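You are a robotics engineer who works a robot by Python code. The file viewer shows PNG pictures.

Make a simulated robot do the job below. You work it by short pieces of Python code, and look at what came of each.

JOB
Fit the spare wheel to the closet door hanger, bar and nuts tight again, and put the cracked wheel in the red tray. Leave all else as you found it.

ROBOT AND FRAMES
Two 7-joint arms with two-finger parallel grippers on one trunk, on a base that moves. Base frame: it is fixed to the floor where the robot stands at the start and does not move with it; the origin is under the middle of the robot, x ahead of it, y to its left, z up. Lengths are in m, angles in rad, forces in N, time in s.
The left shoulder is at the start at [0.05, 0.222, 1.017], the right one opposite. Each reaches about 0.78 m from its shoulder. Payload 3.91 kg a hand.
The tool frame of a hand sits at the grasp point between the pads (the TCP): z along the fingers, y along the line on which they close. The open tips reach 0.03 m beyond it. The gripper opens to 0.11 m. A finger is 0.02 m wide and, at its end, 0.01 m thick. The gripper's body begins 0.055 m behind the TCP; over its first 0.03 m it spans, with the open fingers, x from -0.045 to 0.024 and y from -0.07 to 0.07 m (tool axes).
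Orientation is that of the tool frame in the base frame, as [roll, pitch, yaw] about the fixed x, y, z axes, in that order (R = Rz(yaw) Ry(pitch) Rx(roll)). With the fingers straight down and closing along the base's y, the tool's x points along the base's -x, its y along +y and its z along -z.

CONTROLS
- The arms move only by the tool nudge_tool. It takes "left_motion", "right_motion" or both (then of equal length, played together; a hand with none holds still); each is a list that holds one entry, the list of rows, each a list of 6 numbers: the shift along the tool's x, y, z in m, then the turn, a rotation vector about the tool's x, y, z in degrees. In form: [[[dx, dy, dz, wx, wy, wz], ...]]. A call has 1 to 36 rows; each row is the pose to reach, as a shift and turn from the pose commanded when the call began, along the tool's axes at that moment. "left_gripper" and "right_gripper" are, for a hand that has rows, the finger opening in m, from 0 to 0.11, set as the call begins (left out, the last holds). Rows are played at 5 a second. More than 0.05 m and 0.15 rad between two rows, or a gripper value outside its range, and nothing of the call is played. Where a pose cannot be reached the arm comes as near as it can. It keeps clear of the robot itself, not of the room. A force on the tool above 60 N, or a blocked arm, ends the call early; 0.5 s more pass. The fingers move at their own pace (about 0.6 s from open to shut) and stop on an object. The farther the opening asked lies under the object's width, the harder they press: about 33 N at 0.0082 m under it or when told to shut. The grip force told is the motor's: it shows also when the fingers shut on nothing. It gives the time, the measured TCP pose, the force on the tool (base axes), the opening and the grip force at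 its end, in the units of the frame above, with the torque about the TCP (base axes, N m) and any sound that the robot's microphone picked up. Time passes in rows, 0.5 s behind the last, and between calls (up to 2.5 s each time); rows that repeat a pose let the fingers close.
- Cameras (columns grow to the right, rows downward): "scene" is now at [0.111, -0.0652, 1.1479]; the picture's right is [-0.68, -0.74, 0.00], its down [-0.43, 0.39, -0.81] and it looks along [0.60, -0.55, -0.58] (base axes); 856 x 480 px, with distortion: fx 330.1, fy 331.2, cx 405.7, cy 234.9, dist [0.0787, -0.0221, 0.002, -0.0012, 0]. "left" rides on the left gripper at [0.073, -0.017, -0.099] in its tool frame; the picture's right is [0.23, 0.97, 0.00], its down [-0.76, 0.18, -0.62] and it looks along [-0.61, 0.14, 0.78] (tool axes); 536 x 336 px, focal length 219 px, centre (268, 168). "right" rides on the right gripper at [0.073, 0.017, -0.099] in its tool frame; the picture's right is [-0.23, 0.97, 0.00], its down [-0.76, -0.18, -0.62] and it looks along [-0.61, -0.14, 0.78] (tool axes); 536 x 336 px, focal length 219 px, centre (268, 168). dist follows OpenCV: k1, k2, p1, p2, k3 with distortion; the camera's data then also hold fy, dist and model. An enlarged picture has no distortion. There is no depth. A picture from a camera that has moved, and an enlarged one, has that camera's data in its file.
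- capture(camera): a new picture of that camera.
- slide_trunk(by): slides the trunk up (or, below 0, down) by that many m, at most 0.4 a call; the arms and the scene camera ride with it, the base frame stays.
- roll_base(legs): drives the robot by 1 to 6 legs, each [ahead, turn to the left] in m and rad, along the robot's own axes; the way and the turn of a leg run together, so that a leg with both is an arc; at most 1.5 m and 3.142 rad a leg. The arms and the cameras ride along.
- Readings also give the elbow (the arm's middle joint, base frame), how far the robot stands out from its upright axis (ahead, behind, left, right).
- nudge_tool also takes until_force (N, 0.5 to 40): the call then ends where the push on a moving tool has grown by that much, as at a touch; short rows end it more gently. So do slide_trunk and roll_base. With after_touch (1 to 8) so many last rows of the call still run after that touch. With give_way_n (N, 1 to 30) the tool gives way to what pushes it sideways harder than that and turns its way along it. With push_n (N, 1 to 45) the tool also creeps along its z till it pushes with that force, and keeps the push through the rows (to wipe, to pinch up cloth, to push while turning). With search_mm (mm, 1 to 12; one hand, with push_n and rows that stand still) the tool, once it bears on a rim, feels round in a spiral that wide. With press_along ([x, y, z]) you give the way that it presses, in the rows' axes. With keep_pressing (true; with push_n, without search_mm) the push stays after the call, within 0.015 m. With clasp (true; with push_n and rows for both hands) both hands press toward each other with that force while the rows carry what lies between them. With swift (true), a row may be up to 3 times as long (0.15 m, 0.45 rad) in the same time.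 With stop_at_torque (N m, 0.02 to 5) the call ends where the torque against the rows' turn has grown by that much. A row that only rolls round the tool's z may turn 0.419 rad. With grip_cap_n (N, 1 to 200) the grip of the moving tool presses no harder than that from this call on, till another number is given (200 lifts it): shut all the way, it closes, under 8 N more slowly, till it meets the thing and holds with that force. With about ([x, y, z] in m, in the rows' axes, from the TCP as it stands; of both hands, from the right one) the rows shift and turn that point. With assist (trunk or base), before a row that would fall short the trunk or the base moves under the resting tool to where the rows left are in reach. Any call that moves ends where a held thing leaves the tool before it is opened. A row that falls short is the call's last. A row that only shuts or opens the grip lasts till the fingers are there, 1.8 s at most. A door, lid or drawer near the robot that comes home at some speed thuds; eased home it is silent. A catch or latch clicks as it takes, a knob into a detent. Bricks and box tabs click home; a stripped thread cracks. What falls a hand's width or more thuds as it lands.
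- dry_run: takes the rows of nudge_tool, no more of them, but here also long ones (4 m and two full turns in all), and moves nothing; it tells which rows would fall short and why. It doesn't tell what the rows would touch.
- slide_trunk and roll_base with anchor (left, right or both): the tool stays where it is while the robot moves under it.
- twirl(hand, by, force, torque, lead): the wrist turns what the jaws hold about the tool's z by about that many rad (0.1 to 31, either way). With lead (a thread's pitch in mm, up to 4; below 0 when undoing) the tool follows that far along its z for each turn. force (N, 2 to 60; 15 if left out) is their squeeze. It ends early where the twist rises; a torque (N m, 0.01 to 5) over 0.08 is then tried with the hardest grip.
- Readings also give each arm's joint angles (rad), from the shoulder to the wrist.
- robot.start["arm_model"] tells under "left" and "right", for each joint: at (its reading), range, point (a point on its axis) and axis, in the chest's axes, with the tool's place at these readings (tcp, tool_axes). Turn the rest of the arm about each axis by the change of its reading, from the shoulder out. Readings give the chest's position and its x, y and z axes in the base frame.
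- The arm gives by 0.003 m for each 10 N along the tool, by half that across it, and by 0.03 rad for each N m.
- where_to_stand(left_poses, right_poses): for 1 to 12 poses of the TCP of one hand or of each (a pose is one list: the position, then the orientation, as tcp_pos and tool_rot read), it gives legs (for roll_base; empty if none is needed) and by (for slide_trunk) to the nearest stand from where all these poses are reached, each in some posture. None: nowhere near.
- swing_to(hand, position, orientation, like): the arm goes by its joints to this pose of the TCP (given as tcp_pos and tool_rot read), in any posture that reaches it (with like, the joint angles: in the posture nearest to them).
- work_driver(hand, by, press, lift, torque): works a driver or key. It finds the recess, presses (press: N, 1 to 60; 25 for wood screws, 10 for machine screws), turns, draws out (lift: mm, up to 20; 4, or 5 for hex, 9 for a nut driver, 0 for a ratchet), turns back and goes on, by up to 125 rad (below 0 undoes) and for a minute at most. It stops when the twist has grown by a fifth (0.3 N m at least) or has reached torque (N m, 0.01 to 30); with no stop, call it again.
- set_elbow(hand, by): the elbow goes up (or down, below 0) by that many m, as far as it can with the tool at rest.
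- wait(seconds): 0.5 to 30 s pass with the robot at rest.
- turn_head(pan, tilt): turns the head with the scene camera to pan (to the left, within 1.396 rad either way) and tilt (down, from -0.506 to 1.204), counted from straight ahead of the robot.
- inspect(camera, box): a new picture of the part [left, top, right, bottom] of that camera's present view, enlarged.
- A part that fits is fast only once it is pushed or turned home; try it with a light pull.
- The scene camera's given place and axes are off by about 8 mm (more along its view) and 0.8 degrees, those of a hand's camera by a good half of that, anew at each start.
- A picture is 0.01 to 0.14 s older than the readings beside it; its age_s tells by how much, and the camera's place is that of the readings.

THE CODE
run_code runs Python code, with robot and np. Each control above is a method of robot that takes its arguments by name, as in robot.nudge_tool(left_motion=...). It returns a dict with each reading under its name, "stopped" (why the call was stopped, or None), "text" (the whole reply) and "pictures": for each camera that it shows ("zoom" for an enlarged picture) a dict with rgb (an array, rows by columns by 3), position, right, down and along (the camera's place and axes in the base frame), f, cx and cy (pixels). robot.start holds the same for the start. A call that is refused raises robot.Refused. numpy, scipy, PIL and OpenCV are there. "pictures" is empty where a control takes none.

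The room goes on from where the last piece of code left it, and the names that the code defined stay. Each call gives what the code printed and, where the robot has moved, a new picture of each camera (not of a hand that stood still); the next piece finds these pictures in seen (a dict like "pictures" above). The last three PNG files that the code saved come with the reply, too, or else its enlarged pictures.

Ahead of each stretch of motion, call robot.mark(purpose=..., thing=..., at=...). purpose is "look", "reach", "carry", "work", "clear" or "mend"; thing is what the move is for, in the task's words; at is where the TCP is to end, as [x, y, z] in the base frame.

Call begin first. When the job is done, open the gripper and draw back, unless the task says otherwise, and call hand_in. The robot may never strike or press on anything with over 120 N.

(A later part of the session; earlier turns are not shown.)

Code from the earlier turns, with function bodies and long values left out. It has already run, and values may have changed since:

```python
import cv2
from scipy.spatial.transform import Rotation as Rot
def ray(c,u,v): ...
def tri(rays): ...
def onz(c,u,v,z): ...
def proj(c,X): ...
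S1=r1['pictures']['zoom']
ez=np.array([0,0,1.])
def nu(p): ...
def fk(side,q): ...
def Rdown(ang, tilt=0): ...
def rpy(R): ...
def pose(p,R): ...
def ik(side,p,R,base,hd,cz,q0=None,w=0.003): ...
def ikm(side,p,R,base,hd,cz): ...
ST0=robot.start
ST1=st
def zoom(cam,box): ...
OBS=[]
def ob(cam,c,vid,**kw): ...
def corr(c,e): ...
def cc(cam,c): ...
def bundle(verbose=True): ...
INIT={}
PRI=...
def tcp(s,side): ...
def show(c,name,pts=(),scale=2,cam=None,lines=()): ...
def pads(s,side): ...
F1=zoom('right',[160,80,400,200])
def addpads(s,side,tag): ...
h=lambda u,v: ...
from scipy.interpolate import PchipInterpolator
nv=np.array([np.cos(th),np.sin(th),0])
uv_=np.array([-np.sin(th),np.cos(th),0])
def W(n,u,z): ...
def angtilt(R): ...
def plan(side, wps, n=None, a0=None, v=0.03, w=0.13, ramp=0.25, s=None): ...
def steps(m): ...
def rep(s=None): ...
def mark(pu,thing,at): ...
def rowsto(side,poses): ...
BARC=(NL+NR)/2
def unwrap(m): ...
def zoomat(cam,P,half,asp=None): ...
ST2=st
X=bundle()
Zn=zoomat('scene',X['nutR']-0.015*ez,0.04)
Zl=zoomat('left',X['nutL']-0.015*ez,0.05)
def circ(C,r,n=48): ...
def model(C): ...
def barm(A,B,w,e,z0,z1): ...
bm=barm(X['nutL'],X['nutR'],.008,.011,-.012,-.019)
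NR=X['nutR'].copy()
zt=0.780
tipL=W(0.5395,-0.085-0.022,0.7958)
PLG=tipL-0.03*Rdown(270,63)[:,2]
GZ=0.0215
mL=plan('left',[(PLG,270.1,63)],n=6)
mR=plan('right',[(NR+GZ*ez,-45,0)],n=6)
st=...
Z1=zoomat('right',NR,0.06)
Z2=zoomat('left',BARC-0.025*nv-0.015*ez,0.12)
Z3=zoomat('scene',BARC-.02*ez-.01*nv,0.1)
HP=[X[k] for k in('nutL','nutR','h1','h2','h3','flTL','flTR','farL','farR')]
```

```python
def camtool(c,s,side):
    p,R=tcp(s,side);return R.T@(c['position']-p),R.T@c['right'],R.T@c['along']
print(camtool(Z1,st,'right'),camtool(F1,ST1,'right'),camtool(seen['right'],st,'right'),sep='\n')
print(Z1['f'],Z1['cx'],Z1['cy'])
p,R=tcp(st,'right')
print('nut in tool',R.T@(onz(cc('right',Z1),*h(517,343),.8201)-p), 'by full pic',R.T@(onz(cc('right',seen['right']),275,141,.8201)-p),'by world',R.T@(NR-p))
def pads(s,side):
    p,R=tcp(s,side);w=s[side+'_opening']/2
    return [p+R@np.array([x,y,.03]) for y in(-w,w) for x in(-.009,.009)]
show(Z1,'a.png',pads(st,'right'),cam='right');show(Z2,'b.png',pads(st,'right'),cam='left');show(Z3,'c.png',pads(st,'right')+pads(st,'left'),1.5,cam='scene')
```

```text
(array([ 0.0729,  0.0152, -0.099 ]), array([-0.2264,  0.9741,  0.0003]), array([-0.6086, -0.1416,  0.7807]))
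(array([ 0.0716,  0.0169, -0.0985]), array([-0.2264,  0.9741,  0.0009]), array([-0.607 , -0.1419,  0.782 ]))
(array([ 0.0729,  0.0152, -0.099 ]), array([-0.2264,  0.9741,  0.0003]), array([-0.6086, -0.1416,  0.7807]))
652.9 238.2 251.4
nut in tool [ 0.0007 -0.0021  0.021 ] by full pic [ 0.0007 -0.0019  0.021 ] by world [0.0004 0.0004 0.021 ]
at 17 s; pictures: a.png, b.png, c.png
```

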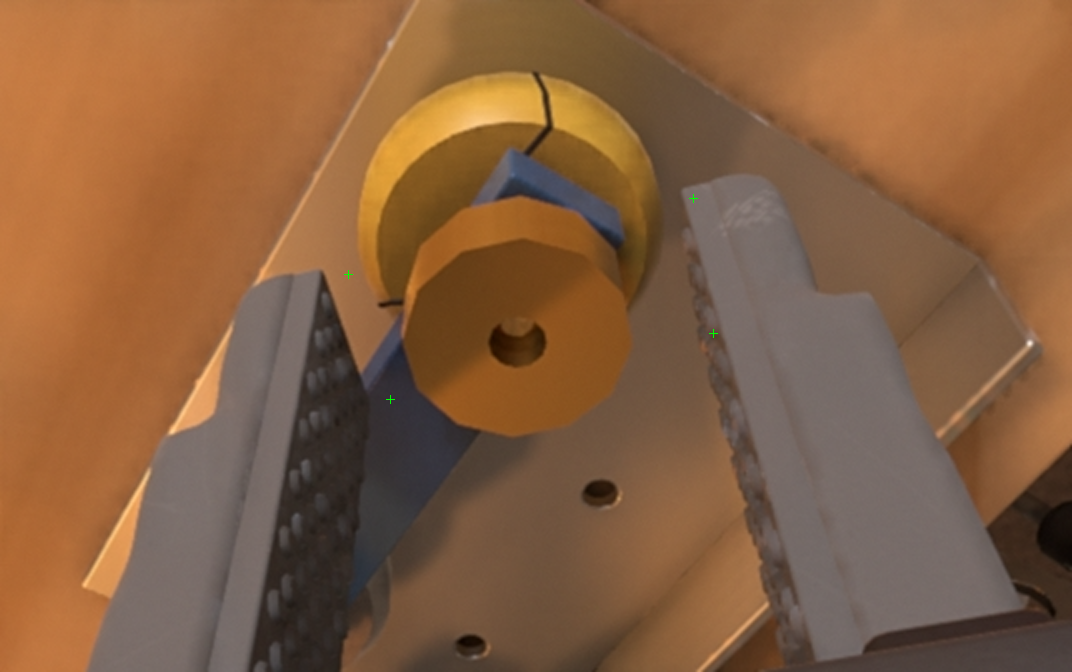

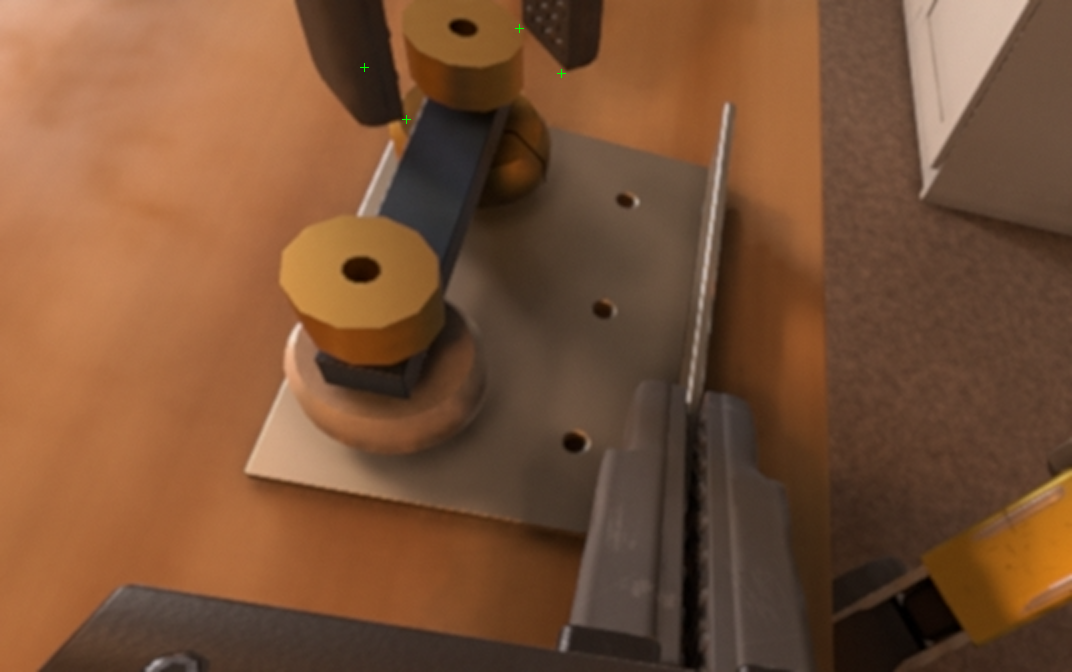

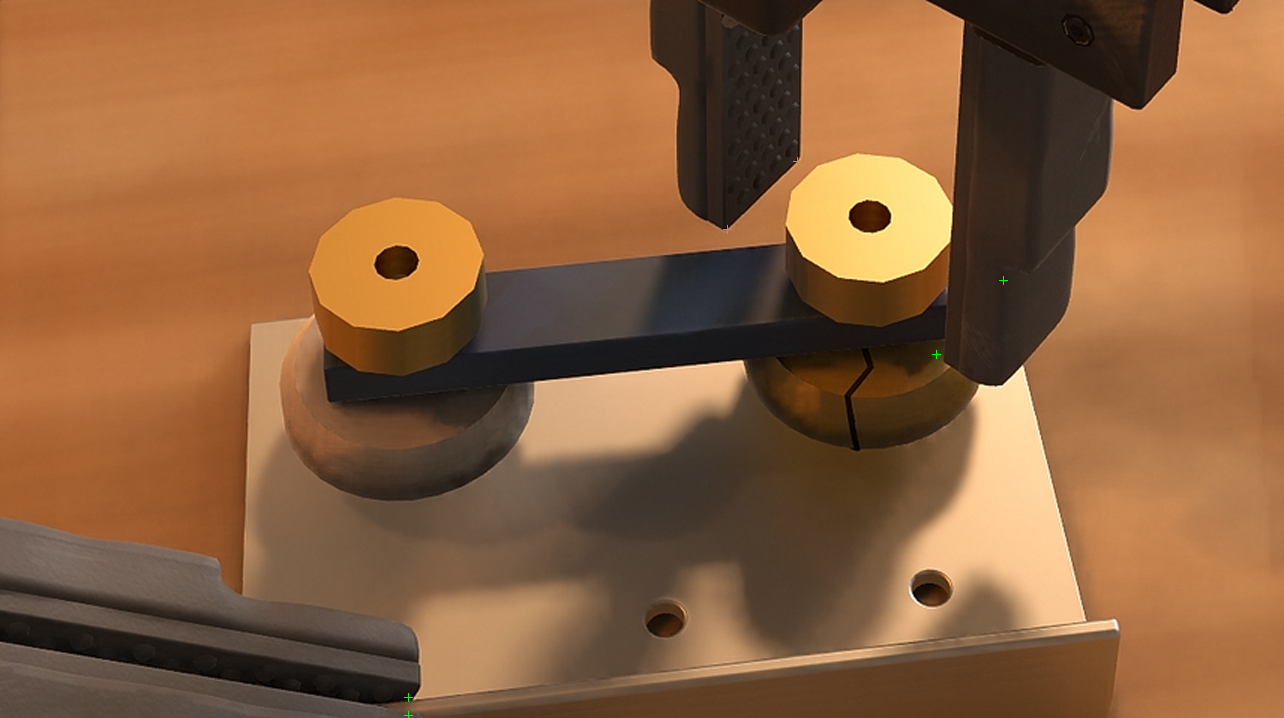

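```python
def orth(r,a):
    a=np.array(a)/np.linalg.norm(a);r=np.array(r)-a*(a@np.array(r));r/=np.linalg.norm(r);return r,np.cross(a,r),a
MOUNT={'right':(np.array([.0728,.0168,-.0988]),)+orth([-.2264,.9741,0],[-.607,-.141,.782]),'left':(np.array([.0728,-.0168,-.0988]),)+orth([.2264,.9741,0],[-.607,.141,.782])}
def fix(cam,c,s):
    if cam=='scene': return c
    p,R=tcp(s,cam);m=MOUNT[cam];c['position']=p+R@m[0];c['right'],c['down'],c['along']=R@m[1],R@m[2],R@m[3];return c
for cam,c,vid,n,uv in OBS: fix(cam,c,{'0':ST0,'1':ST1,'2':ST2}[vid[1]])
def zoom(cam,box): return fix(cam,robot.inspect(camera=cam,box=[int(v) for v in box])['pictures']['zoom'],st)
ST3=st;fix('right',Z1,st);fix('left',Z2,st);REF={'r':Z1,'l':Z2,'s':Z3}
del PRI[3:]
def addpads(s,side,tag):
    p,R=tcp(s,side);w=s[side+'_opening']/2+0.0005
    for i,(sy,sx) in enumerate([(-1,-1),(-1,1),(1,-1),(1,1)]):
        n=f'{tag}{i}';INIT[n]=p+R@np.array([sx*.009,sy*w,.03])
        PRI.append(lambda X,n=n,sx=sx,sy=sy:(R.T@(X[n]-p)-np.array([sx*.009,sy*w,.03]))/np.array([.0003,.0003,.0004]) if n in X else [])
addpads(ST1,'right','pr');addpads(ST1,'left','pl');addpads(ST3,'right','qr')
ob('right',Z1,'r3',nutR=h(517,343),h2=h(601,493),h1=h(473,647),farL=h(83,585),qr1=h(321,270),qr3=h(683,188),qr0=h(369,396))
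ob('left',Z2,'l3',nutR=h(463,27.5),nutL=h(361,269),h3=h(627,200),h2=h(604,309),h1=h(576,442),farL=h(245,473))
ob('scene',Z3,'s3',nutL=(264,175),nutR=(580,144),h2=(443.5,412.5),h3=(621,392),qr0=(483,152),qr1=(534,105),qr2=(630,240))
X=bundle();NL=X['nutL'].copy();NR=X['nutR'].copy()
p,R=tcp(st,'right');print('nut in tool',R.T@(onz(cc('right',Z1),*h(517,343),NR[2])-p),R.T@(NR-p))
```

```text
chi2 132.98681720156173 dof 156 max 2.1359024154850728
scene [ 0.0021 -0.001  -0.0059  0.0034 -0.0021 -0.0186] [0.0007 0.001  0.0006 0.0021 0.0016 0.0012]
right [-0.0042  0.0014 -0.0059 -0.0003 -0.0026  0.0106] [0.0004 0.0004 0.0004 0.0013 0.0013 0.0014]
left [ 0.0019 -0.0015 -0.0007  0.0012 -0.0015 -0.0039] [0.0004 0.0004 0.0004 0.002  0.0017 0.0013]
farL [ 0.5501 -0.313   0.7821] [ 0.6273 -0.0841  0.7821] [0.0002 0.0002 0.0003]
farR [ 0.5036 -0.428   0.7823] [ 0.6273 -0.2082  0.7823] [0.0003 0.0003 0.0003]
flBL [ 0.4676 -0.28    0.7805] [ 0.5385 -0.0844  0.7805] [0.0004 0.0003 0.0005]
flBR [ 0.4216 -0.3943  0.78  ] [ 0.5386 -0.2077  0.78  ] [0.0005 0.0005 0.0008]
flTL [ 0.4692 -0.281   0.8031] [ 0.5403 -0.0848  0.8031] [0.0002 0.0002 0.0003]
flTR [ 0.423  -0.3955  0.803 ] [ 0.5404 -0.2082  0.803 ] [0.0003 0.0003 0.0003]
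h1 [ 0.4827 -0.3096  0.7823] [ 0.5636 -0.1062  0.7823] [0.0002 0.0002 0.0003]
h2 [ 0.4679 -0.3467  0.7823] [ 0.5637 -0.1462  0.7823] [0.0002 0.0002 0.0003]
h3 [ 0.4529 -0.3839  0.7823] [ 0.5637 -0.1863  0.7823] [0.0002 0.0002 0.0004]
nutL [ 0.5186 -0.3282  0.8201] [ 0.6038 -0.1101  0.8201] [0.0002 0.0002 0.0003]
nutR [ 0.4915 -0.3951  0.8202] [ 0.6038 -0.1822  0.8202] [0.0002 0.0002 0.0003]
pl0 [ 0.5425 -0.1992  0.9598] [0.5776 0.0185 0.9598] [0.0003 0.0002 0.0004]
pl1 [ 0.5246 -0.203   0.9596] [0.5624 0.0083 0.9596] [0.0003 0.0002 0.0004]
pl2 [ 0.5207 -0.0902  0.9602] [0.5166 0.1114 0.9602] [0.0003 0.0003 0.0004]
pl3 [ 0.5025 -0.0938  0.9597] [0.501  0.1012 0.9597] [0.0002 0.0003 0.0004]
pr0 [ 0.5248 -0.5101  0.9863] [ 0.6777 -0.2764  0.9863] [0.0002 0.0002 0.0003]
pr1 [ 0.5068 -0.5138  0.9864] [ 0.6624 -0.2865  0.9864] [0.0002 0.0002 0.0003]
pr2 [ 0.5024 -0.4015  0.987 ] [ 0.6162 -0.184   0.987 ] [0.0003 0.0002 0.0004]
pr3 [ 0.4844 -0.4049  0.9865] [ 0.6008 -0.194   0.9865] [0.0002 0.0002 0.0003]
qr0 [ 0.5072 -0.3785  0.811 ] [ 0.612  -0.1609  0.811 ] [0.0002 0.0002 0.0003]
qr1 [ 0.5142 -0.3955  0.8114] [ 0.625  -0.1741  0.8114] [0.0002 0.0002 0.0003]
qr2 [ 0.4688 -0.3948  0.8109] [ 0.5826 -0.1904  0.8109] [0.0002 0.0002 0.0003]
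qr3 [ 0.4759 -0.4115  0.8109] [ 0.5954 -0.2033  0.8109] [0.0002 0.0002 0.0004]
spare [ 0.7065 -0.8059  0.7951] [ 0.957  -0.4826  0.7951] [0.0023 0.0029 0.0023]
nut in tool [0.0003 0.     0.0209] [0.0003 0.0002 0.0209]
at 17 s; pictures: none, as the robot has not moved
```

```python
mark('work','right nut',NR+(GZ+0.002)*ez)
st=robot.twirl(hand='right',by=-12.5,force=15,torque=0.6,lead=-1.0);rep();print(st['time_s'])
Z1=zoomat('right',NR,0.06);Z3=zoomat('scene',BARC-.02*ez-.01*nv,0.1)
HP=[X[k] for k in('nutL','nutR','h1','h2','h3','flTL','flTR','farL','farR')]
show(Z1,'a.png',HP,cam='right');show(Z3,'c.png',HP,1.5,cam='scene')
```

```text
right nuz [ 0.6043 -0.1823  0.8446] ang/tilt [131.4  -0. ] F [ 0.4 -0.1 -0.4] T [ 0.03 -0.02 -0.01] open 0.0392 grip 0.0 q [-0.476, 2.197, 0.346, 2.295, -1.26, 1.063, -0.806]
left nuz [ 0.5391 -0.0791  0.8098] ang/tilt [269.9  63.4] F [ 0.2  0.7 -0.3] T [-0.15  0.06  0.05] open 0.0027 grip 33.1 q [1.115, 0.192, -1.398, 1.513, 2.089, -0.998, 1.965]
['left_mean force: [0.22, -0.56, 0.23]', 'right_mean force: [0.16, 0.02, -1.57]', 'fingers rolled: -12.497', 'strokes: 5']
42.7
at 43 s; pictures: scene, right, a.png, c.png
```

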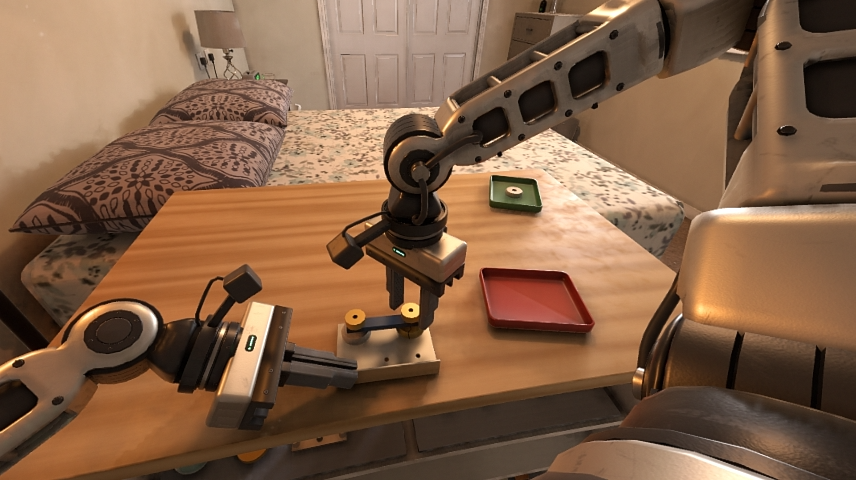

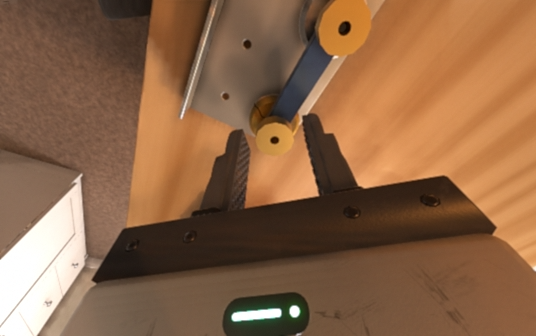

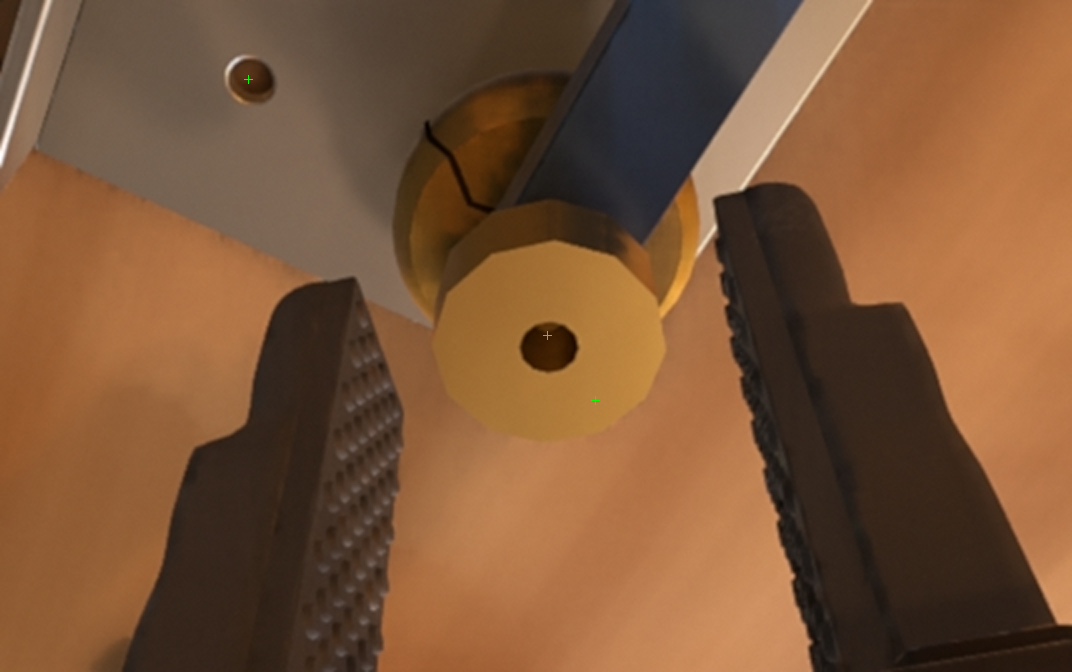

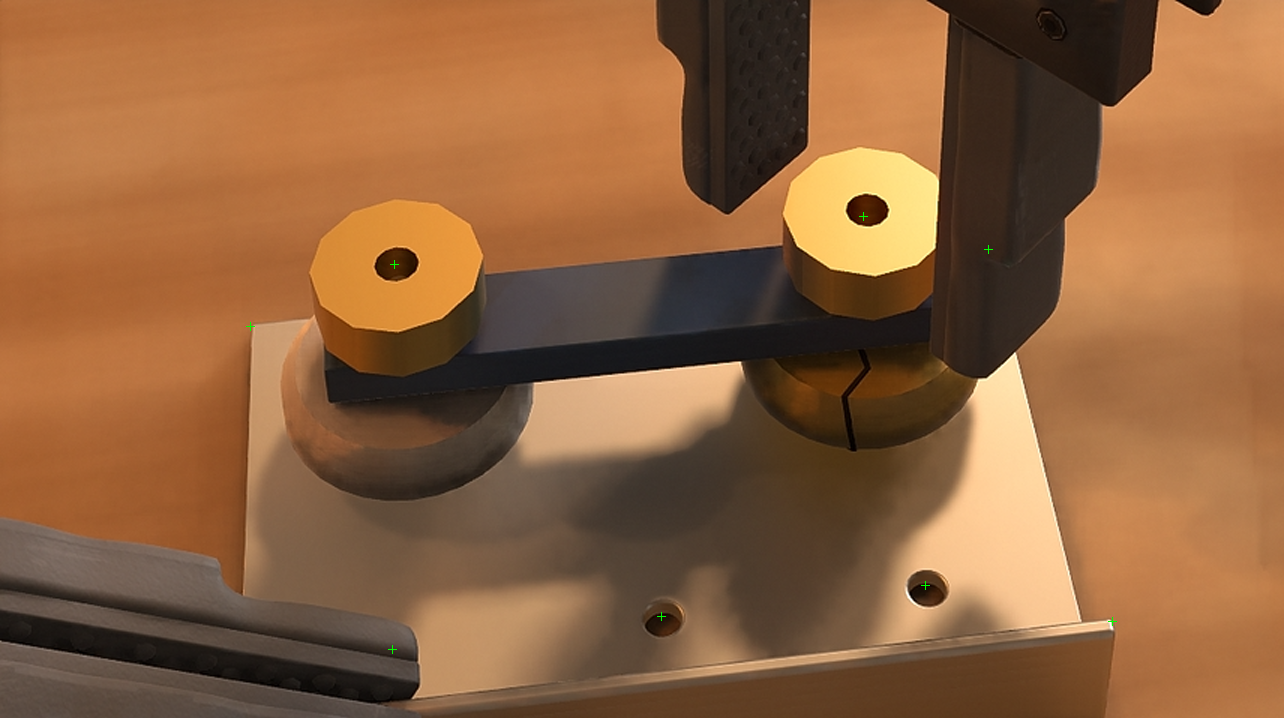

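```python
def hole(c,cam,P,r=0.0031):
    # centre of the dark bore near the projection of P
    c2=cc(cam,c);q=proj(c2,P);s=c['f']/((P-c2['position'])@c2['along']);Rr=int(2.6*r*s)
    g=c['rgb'].astype(float).sum(2);yy,xx=np.mgrid[:g.shape[0],:g.shape[1]];m=(xx-q[0])**2+(yy-q[1])**2<Rr**2
    thr=0.72*np.median(g[m]);b=(m&(g<thr)).astype(np.uint8)
    cs,_=cv2.findContours(b,cv2.RETR_EXTERNAL,cv2.CHAIN_APPROX_NONE);k=cv2.convexHull(max(cs,key=cv2.contourArea));M=cv2.moments(k)
    return np.array([M['m10']/M['m00'],M['m01']/M['m00']])
def zon(c,cam,uv,P):
    p,d=ray(cc(cam,c),*uv);t=(P[:2]-p[:2])@d[:2]/(d[:2]@d[:2]);Q=p+t*d;return nu(Q)
for nm,c,cam,P in [('ref R',REF['s'],'scene',NR),('ref L',REF['s'],'scene',NL),('now R',Z3,'scene',NR+.0015*ez),('now L',Z3,'scene',NL),('now R hand',Z1,'right',NR+.0015*ez)]:
    uv=hole(c,cam,P);print(nm,uv,zon(c,cam,uv,P))
Z2=zoomat('left',NR-0.005*ez,0.04);uv=hole(Z2,'left',NR+.0015*ez);print(uv,zon(Z2,'left',uv,NR),zon(REF['l'],'left',h(463,27.5),NR))
show(Z2,'a.png',[NR],cam='left')
```

```text
ref R [579.5291 143.7656] [ 0.6038 -0.1822  0.8199]
ref L [263.886  174.7611] [ 0.6037 -0.1099  0.8202]
now R [577.7772 139.6533] [ 0.6037 -0.1827  0.8217]
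now L [263.8408 175.812 ] [ 0.6038 -0.1104  0.8201]
now R hand [274.0737 173.1105] [ 0.6039 -0.1821  0.8227]
[264.0298  26.9841] [ 0.6027 -0.1825  0.8218] [ 0.6032 -0.1824  0.8196]
at 43 s; pictures: a.png
```

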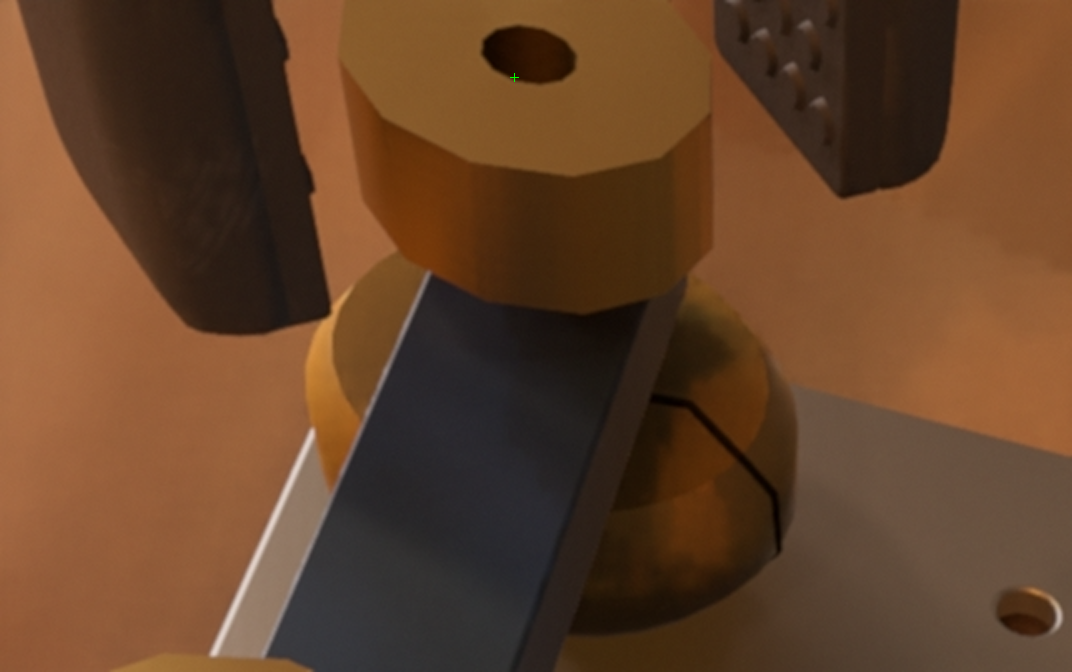

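```python
mark('work','right nut',NR+(GZ+0.007)*ez)
st=robot.twirl(hand='right',by=-25,force=15,lead=-1.0);rep();print(st['time_s'])
Z1=zoomat('right',NR,0.06);Z2=zoomat('left',NR,0.05);Z3=zoomat('scene',BARC-.01*ez-.0*nv,0.1)
show(Z1,'a.png',HP,cam='right');show(Z2,'b.png',HP,cam='left');show(Z3,'c.png',HP,1,cam='scene')
```

```text
STOPPED: it has come off its thread and is still held
right nuz [ 0.603  -0.1843  0.8499] ang/tilt [241.9  -0.7] F [ 0.2  0.2 -1.2] T [-0.02  0.   -0.03] open 0.0252 grip 12.8 q [-0.538, 2.068, 0.48, 2.306, -1.325, 1.199, -2.697]
left nuz [ 0.5386 -0.0793  0.8097] ang/tilt [269.8  63.4] F [ 0.1 -0.2  0.1] T [-0.22 -0.   -0.08] open 0.0027 grip 33.3 q [1.115, 0.194, -1.398, 1.515, 2.089, -0.998, 1.967]
['fingers rolled: -14.486', 'strokes: 6']
74.4
at 74 s; pictures: scene, right, a.png, b.png, c.png
```

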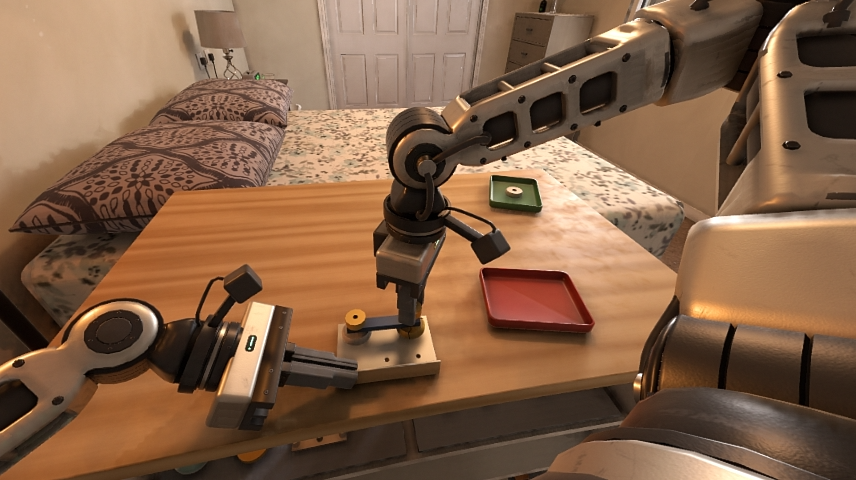

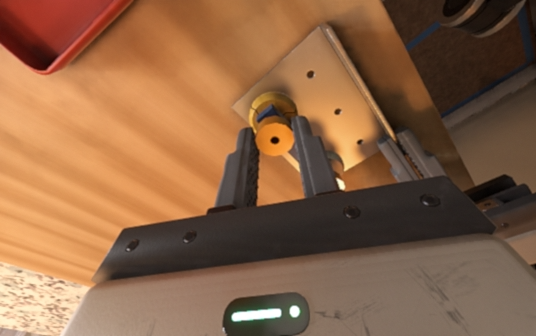

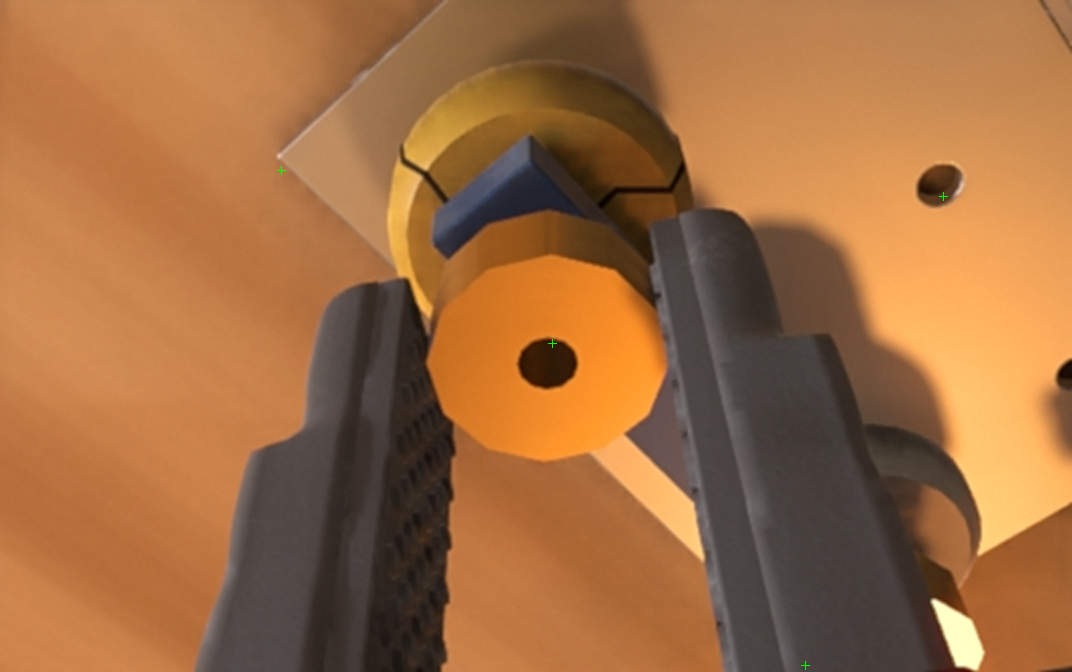

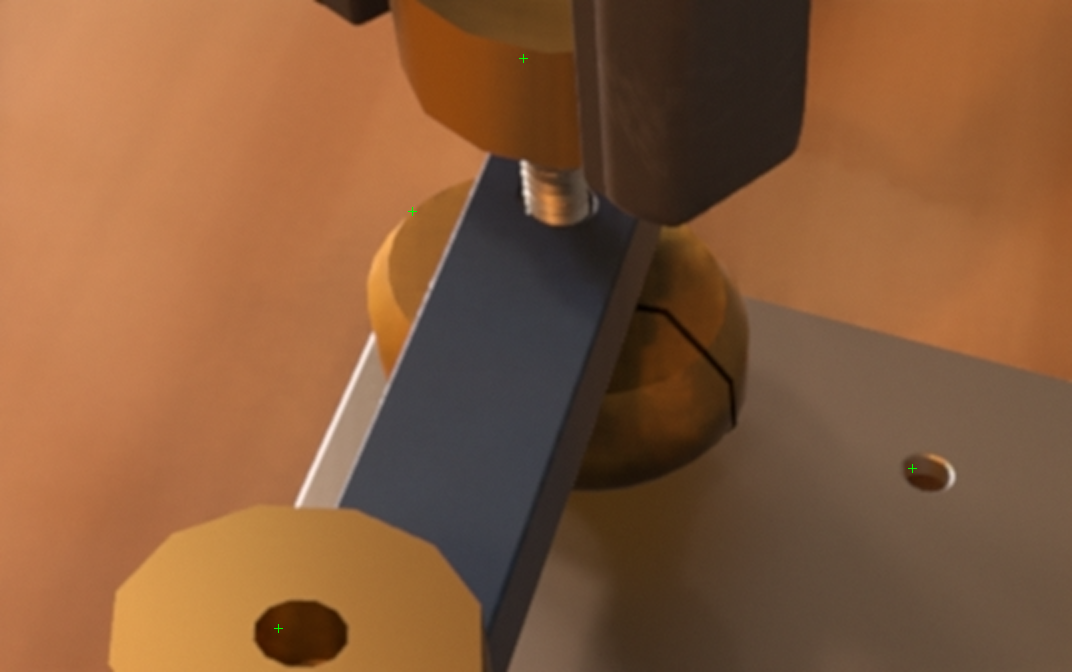

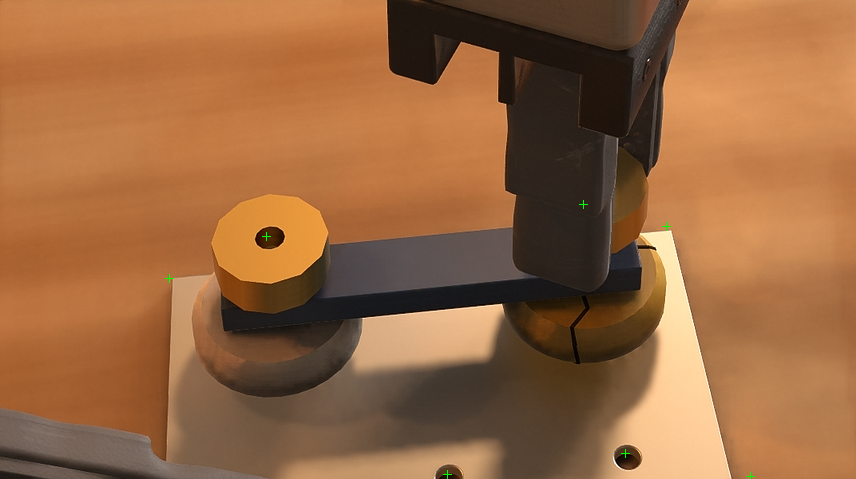

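```python
def intool(c,uv,z,s=None):
    p,R=tcp(s or st,'right');o,d=ray(cc('right',c),*uv);o=R.T@(o-p);d=R.T@d;return o+d*(z-o[2])/d[2]
print('nut top in tool',intool(Z1,h(548,363),0.022))
def go(wps,grip=None,side='right',dry=True,**kw):
    global st
    pk={k:kw.pop(k) for k in list(kw) if k in('n','a0','v','w','ramp')};hold=kw.pop('hold',0)
    m=unwrap(plan(side,wps,**pk));m=[[[0.]*6]*hold+m[0]]
    if dry:
        t=robot.dry_run(**{side+'_motion':m})['text']
        if 'every row' not in t: raise RuntimeError(t)
    if grip is not None: kw[side+'_gripper']=grip
    st=robot.nudge_tool(**{side+'_motion':m},**kw);rep();return st
def here(side='right'): return tcp(st,side)[0]
PK_R=W(0.72,-0.20,zt+0.032);PK_L=W(0.72,-0.11,zt+0.032)
p=here();mark('carry','right nut',PK_R)
go([(p+0.018*ez,241,0),(W(0.70,-0.197,0.855),130,0),(PK_R+0.006*ez,90,0)],a0=242,v=0.015,w=0.125,ramp=0.15)
go([(PK_R-0.003*ez,90,0)],n=5,until_force=2.5)
Z3=zoomat('scene',PK_R-.025*ez,0.06)
```

```text
nut top in tool [0.0003 0.0001 0.022 ]
Traceback (most recent call last):
  File "code24", line 17, in <module>
    go([(p+0.018*ez,241,0),(W(0.70,-0.197,0.855),130,0),(PK_R+0.006*ez,90,0)],a0=242,v=0.015,w=0.125,ramp=0.15)
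    ~~^^^^^^^^^^^^^^^^^^^^^^^^^^^^^^^^^^^^^^^^^^^^^^^^^^^^^^^^^^^^^^^^^^^^^^^^^^^^^^^^^^^^^^^^^^^^^^^^^^^^^^^^^
  File "code24", line 13, in go
    st=robot.nudge_tool(**{side+'_motion':m},**kw);rep();return st
Refused: row 14 steps farther than a row can; nothing moved
at 74 s; pictures: scene
```

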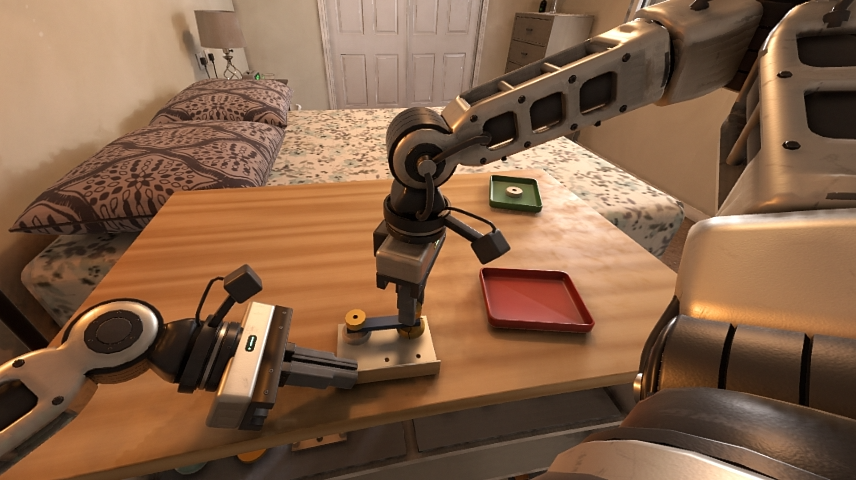

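```python
def plan(side,wps,n=None,a0=None,v=0.03,w=0.14,ramp=0.2,s=None):
    p0,R0=tcp(s or st,side);a,t=angtilt(R0);ref=wps[0][1] if a0 is None else a0;a+=360*np.round((ref-a)/360)
    dR=Rot.from_matrix(Rdown(a,t).T@R0).as_rotvec()
    Q=np.array([np.r_[p0,a,t]]+[np.r_[q[0],q[1],q[2]] for q in wps])
    ln=lambda Q:np.hypot(np.linalg.norm(np.diff(Q[:,:3],axis=0),axis=1)/v,np.radians(np.linalg.norm(np.diff(Q[:,3:],axis=0),axis=1))/w)
    T=np.r_[0,np.cumsum(ln(Q)+0.3)];sp=PchipInterpolator(T,Q);Td=np.linspace(0,T[-1],1500);L=np.r_[0,np.cumsum(ln(sp(Td))+1e-9)]
    if n is None: n=int(min(36,max(3,np.ceil(L[-1]/(1-ramp)))))
    tt=np.linspace(0,1,2001);vel=np.minimum(1,np.minimum(tt,1-tt)/ramp);ss=np.cumsum(vel);ss/=ss[-1]
    rows=[]
    for k in range(1,n+1):
        f=np.interp(k/n,tt,ss);q=sp(np.interp(f*L[-1],L,Td));R=Rdown(q[3],q[4])@Rot.from_rotvec(dR*(1-f)).as_matrix()
        rows.append([float(x) for x in np.r_[R0.T@(q[:3]-p0),np.degrees(Rot.from_matrix(R0.T@R).as_rotvec())]])
    return [rows]
p=here();mark('carry','right nut',PK_R)
go([(p+0.018*ez,241,0),(W(0.70,-0.197,0.855),130,0),(PK_R+0.006*ez,90,0)],a0=242,v=0.02,ramp=0.15)
go([(PK_R-0.003*ez,90,0)],n=5,until_force=2.5)
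Z3=zoomat('scene',PK_R-.025*ez,0.06)
```

```text
right nuz [ 0.7204 -0.1992  0.8189] ang/tilt [90.1  0. ] F [ 0.1  0.4 -0.1] T [-0.01 -0.   -0.02] open 0.0248 grip 31.7 q [-0.632, 2.332, 0.206, 1.866, -1.052, 0.929, -0.536]
left nuz [ 0.5387 -0.0793  0.8097] ang/tilt [269.9  63.4] F [ 0.3  1.  -1.1] T [-0.15  0.06  0.08] open 0.0027 grip 32.8 q [1.115, 0.194, -1.398, 1.515, 2.089, -0.998, 1.967]
["right joints allow a turn about the tool's z of: [3.665, -2.618]"]
STOPPED: stopped in row 4 (right hand): the force on the tool changed by as much as was asked; the commanded pose now lies on the row's line, as far along as the tool got
right nuz [ 0.7196 -0.1977  0.8136] ang/tilt [90.1  0. ] F [ 1.  -0.6  0.5] T [0.03 0.01 0.02] open 0.0248 grip 31.9 q [-0.646, 2.332, 0.206, 1.864, -1.058, 0.915, -0.532]
left nuz [ 0.5386 -0.0792  0.8097] ang/tilt [-89.9  63.4] F [ 0.7 -1.1  0.7] T [-0.13 -0.02 -0.01] open 0.0027 grip 33.5 q [1.115, 0.194, -1.398, 1.517, 2.089, -0.998, 1.967]
["right joints allow a turn about the tool's z of: [3.665, -2.618]", "stopped in row 4 (right hand): the force on the tool changed by as much as was asked; the commanded pose now lies on the row's line, as far along as the tool got"]
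at 81 s; pictures: scene, right, 077_zoom.png
```

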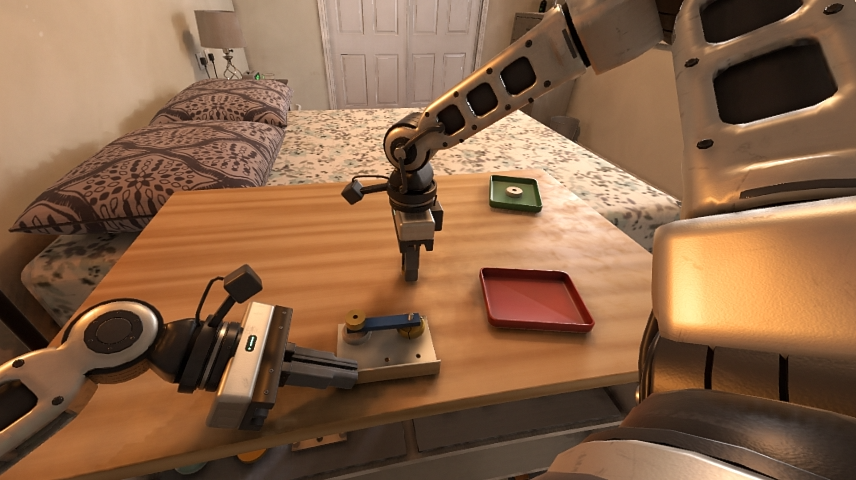

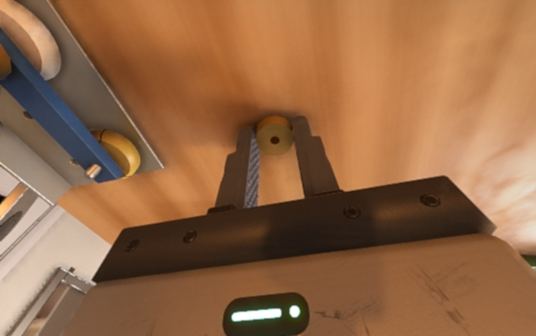

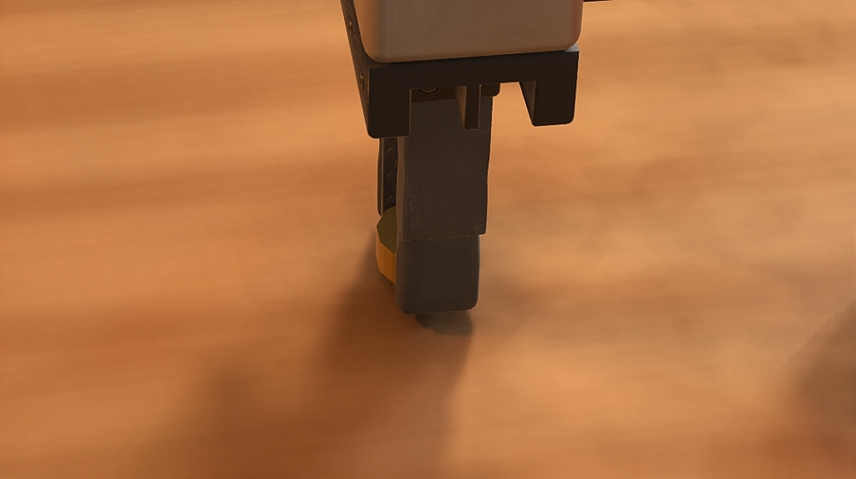

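```python
PK_R=here().copy()
Z3=zoomat('scene',BARC-.02*ez-.02*nv,0.11);Z2=zoomat('left',BARC-0.025*nv-0.015*ez,0.12)
uvs=hole(Z3,'scene',NL);uvl=hole(Z2,'left',NL)
print(nu(onz(cc('scene',Z3),*uvs,NL[2])),nu(onz(cc('left',Z2),*uvl,NL[2])),nu(NL))
Zs=zoomat('scene',NR-.012*ez,0.04);Zl=zoomat('left',NR-0.012*ez,0.035)
show(Z3,'c.png',HP,1.5,cam='scene');show(Zs,'a.png',[NR-k*.002*ez for k in range(7)],1.5,cam='scene');show(Zl,'b.png',[NR-k*.002*ez for k in range(7)],2,cam='left')
G=NL+GZ*ez
angs=[-60,-70,-75,-80,-85,0,60,70,80,90,95,100,105,110,115,120,130,140]
ps=[(here()+.05*ez,90,0),(G+.02*ez,0,0)]+[(G,a,0) for a in angs]
print(list(zip(range(3,30),angs)));print(robot.dry_run(right_motion=unwrap(rowsto('right',ps)))['text'])
ps=[(here()+.05*ez,90,0),(G+.02*ez,0,0)]+[(G,a,0) for a in angs[5:]]
print(list(zip(range(3,30),angs[5:])));print(robot.dry_run(right_motion=unwrap(rowsto('right',ps)))['text'])
```

```text
[ 0.6033 -0.1107  0.8201] [ 0.6024 -0.1099  0.8201] [ 0.6038 -0.1101  0.8201]
[(3, -60), (4, -70), (5, -75), (6, -80), (7, -85), (8, 0), (9, 60), (10, 70), (11, 80), (12, 90), (13, 95), (14, 100), (15, 105), (16, 110), (17, 115), (18, 120), (19, 130), (20, 140)]
every row is in reach
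[(3, 0), (4, 60), (5, 70), (6, 80), (7, 90), (8, 95), (9, 100), (10, 105), (11, 110), (12, 115), (13, 120), (14, 130), (15, 140)]
every row is in reach
at 81 s; pictures: scene, c.png, a.png, b.png
```

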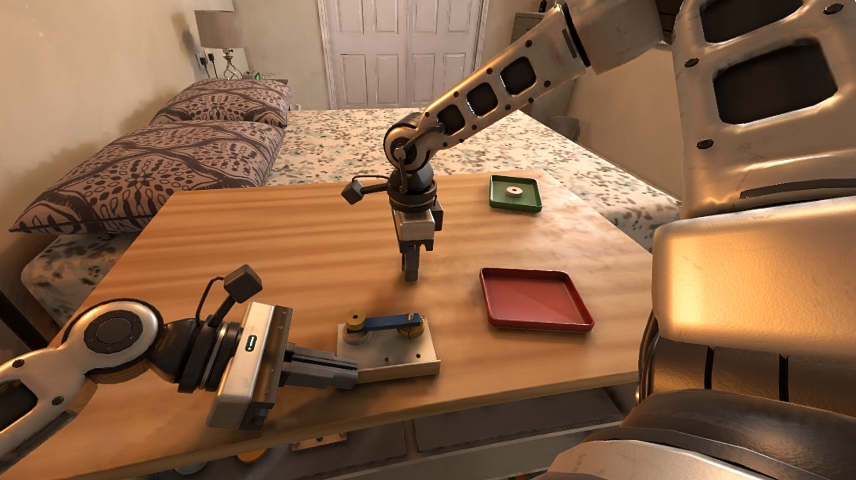

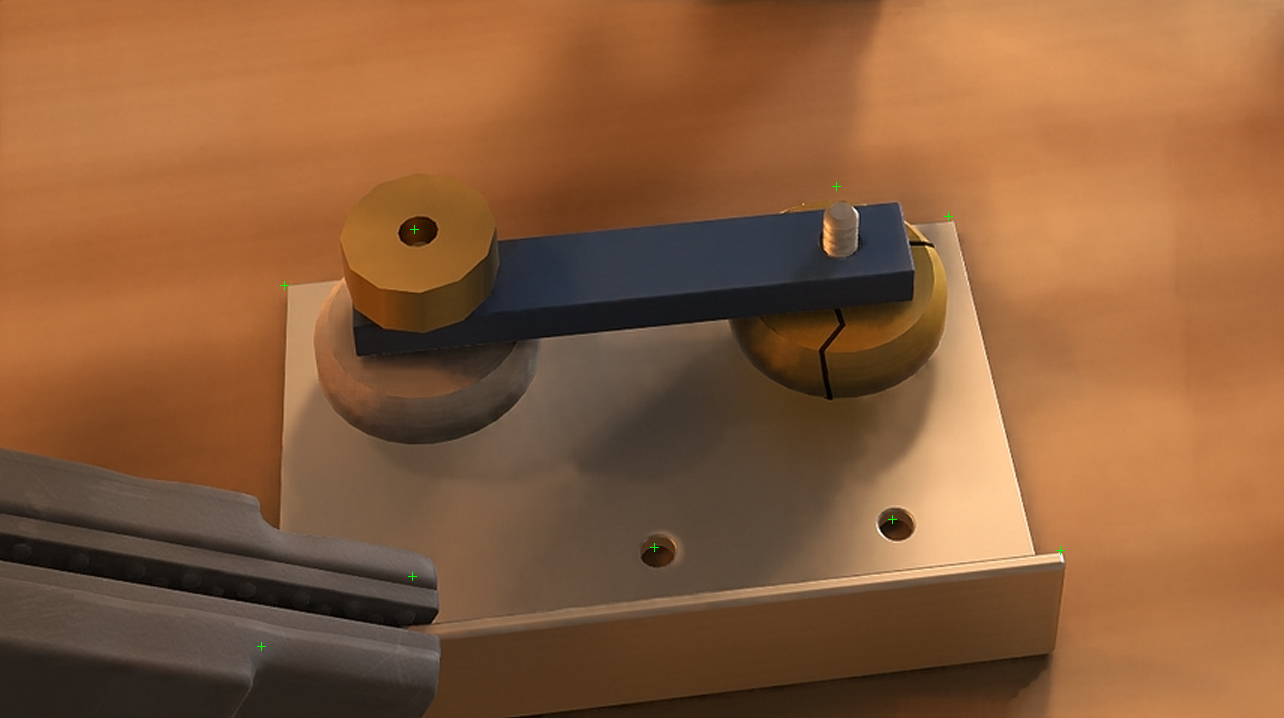

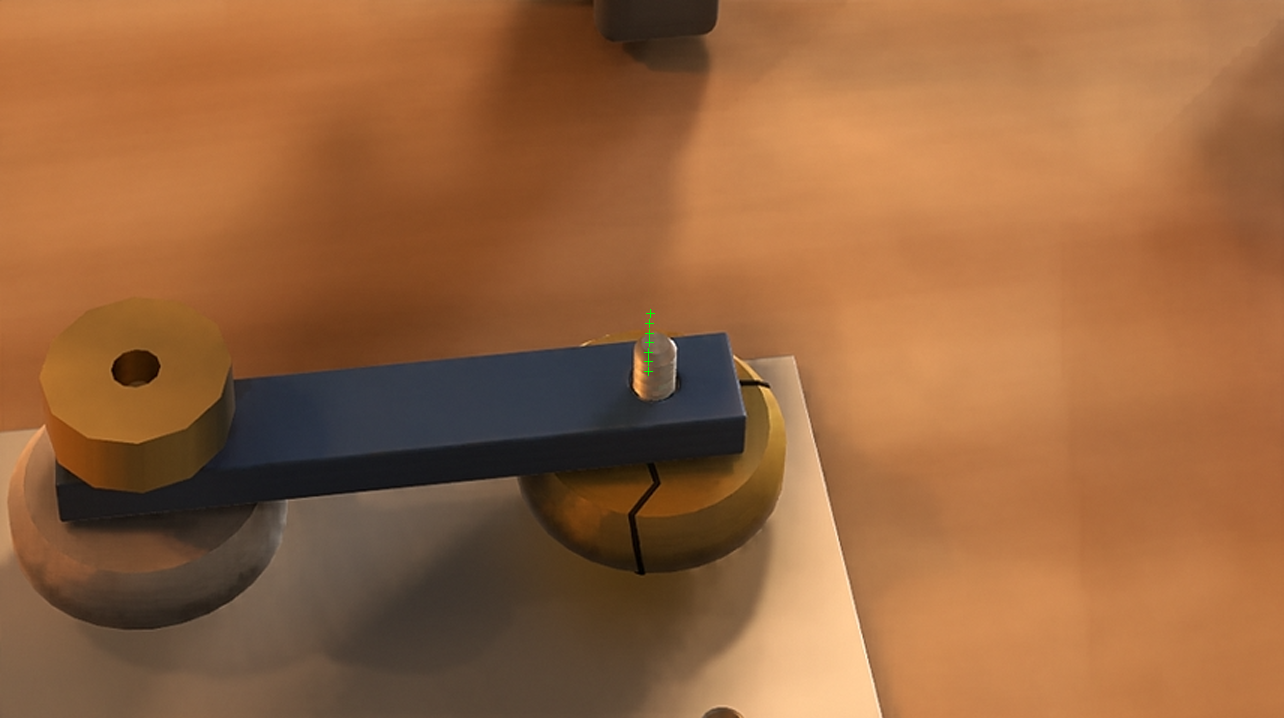

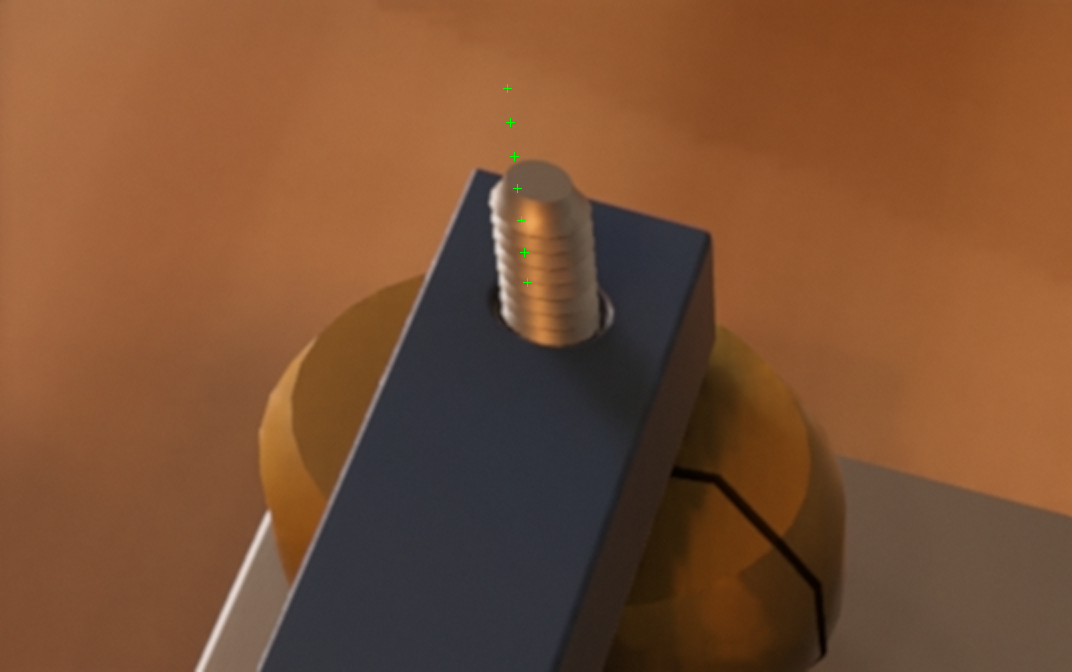

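```python
h15=lambda u,v:((u+.5)/1.5-.5,(v+.5)/1.5-.5)
c0=onz(cc('scene',Zs),*h15(136,368),NL[2])
for uv in[(139,443),(91,436),(186,429)]:
    d=nu(onz(cc('scene',Zs),*h15(*uv),NL[2])-c0);print(np.degrees(np.arctan2(d[1],d[0]))%30,np.hypot(d[0],d[1]))
NL=W(0.6032,-0.1105,0.8201);G=NL+(GZ-0.0005)*ez
p=here();mark('clear','right nut',p+0.03*ez)
st=robot.nudge_tool(right_motion=[[[0]*6]],right_gripper=0.04)
mark('reach','left nut',G)
go([(p+0.022*ez,88,0),(W(0.655,-0.15,0.872),0,0),(G+0.022*ez,-60,0),(G+0.008*ez,-62,0)],a0=90,v=0.025,ramp=0.15)
go([(G,-62,0)],n=3)
Z1=zoomat('right',NL,0.06);print(intool(Z1,hole(Z1,'right',NL),here()[2]-NL[2]))
```

```text
0.5895101308787503 0.013031752343255562
0.6040786220145833 0.012632729138999849
29.243243755523565 0.013159848557278964
right nuz [ 0.6029 -0.1109  0.8497] ang/tilt [-62.3   0.2] F [ 0.4 -1.2  0.2] T [-0.01 -0.03 -0.02] open 0.0397 grip 0.0 q [-0.703, 2.402, 0.611, 2.157, -1.168, 1.042, 2.676]
left nuz [ 0.5387 -0.0792  0.8097] ang/tilt [269.9  63.3] F [ 0.3 -1.8 -0.3] T [ 0.21 -0.   -0.07] open 0.0027 grip 33.1 q [1.117, 0.194, -1.396, 1.517, 2.091, -0.998, 1.967]
["right joints allow a turn about the tool's z of: [0.349, -5.76]"]
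right nuz [ 0.6039 -0.1103  0.8425] ang/tilt [-61.8  -0.3] F [ 0.2 -0.5  0.2] T [ 0.01 -0.01  0.03] open 0.0397 grip 0.1 q [-0.724, 2.403, 0.6, 2.162, -1.192, 1.011, 2.679]
left nuz [ 0.5387 -0.0792  0.8097] ang/tilt [269.9  63.3] F [ 0.8 -0.1  0. ] T [-0.1   0.07  0.1 ] open 0.0027 grip 32.8 q [1.117, 0.194, -1.398, 1.517, 2.089, -0.998, 1.969]
["right joints allow a turn about the tool's z of: [0.349, -5.76]"]
[-0.0004  0.0002  0.0224]
at 88 s; pictures: scene, right, 096_zoom.png
```

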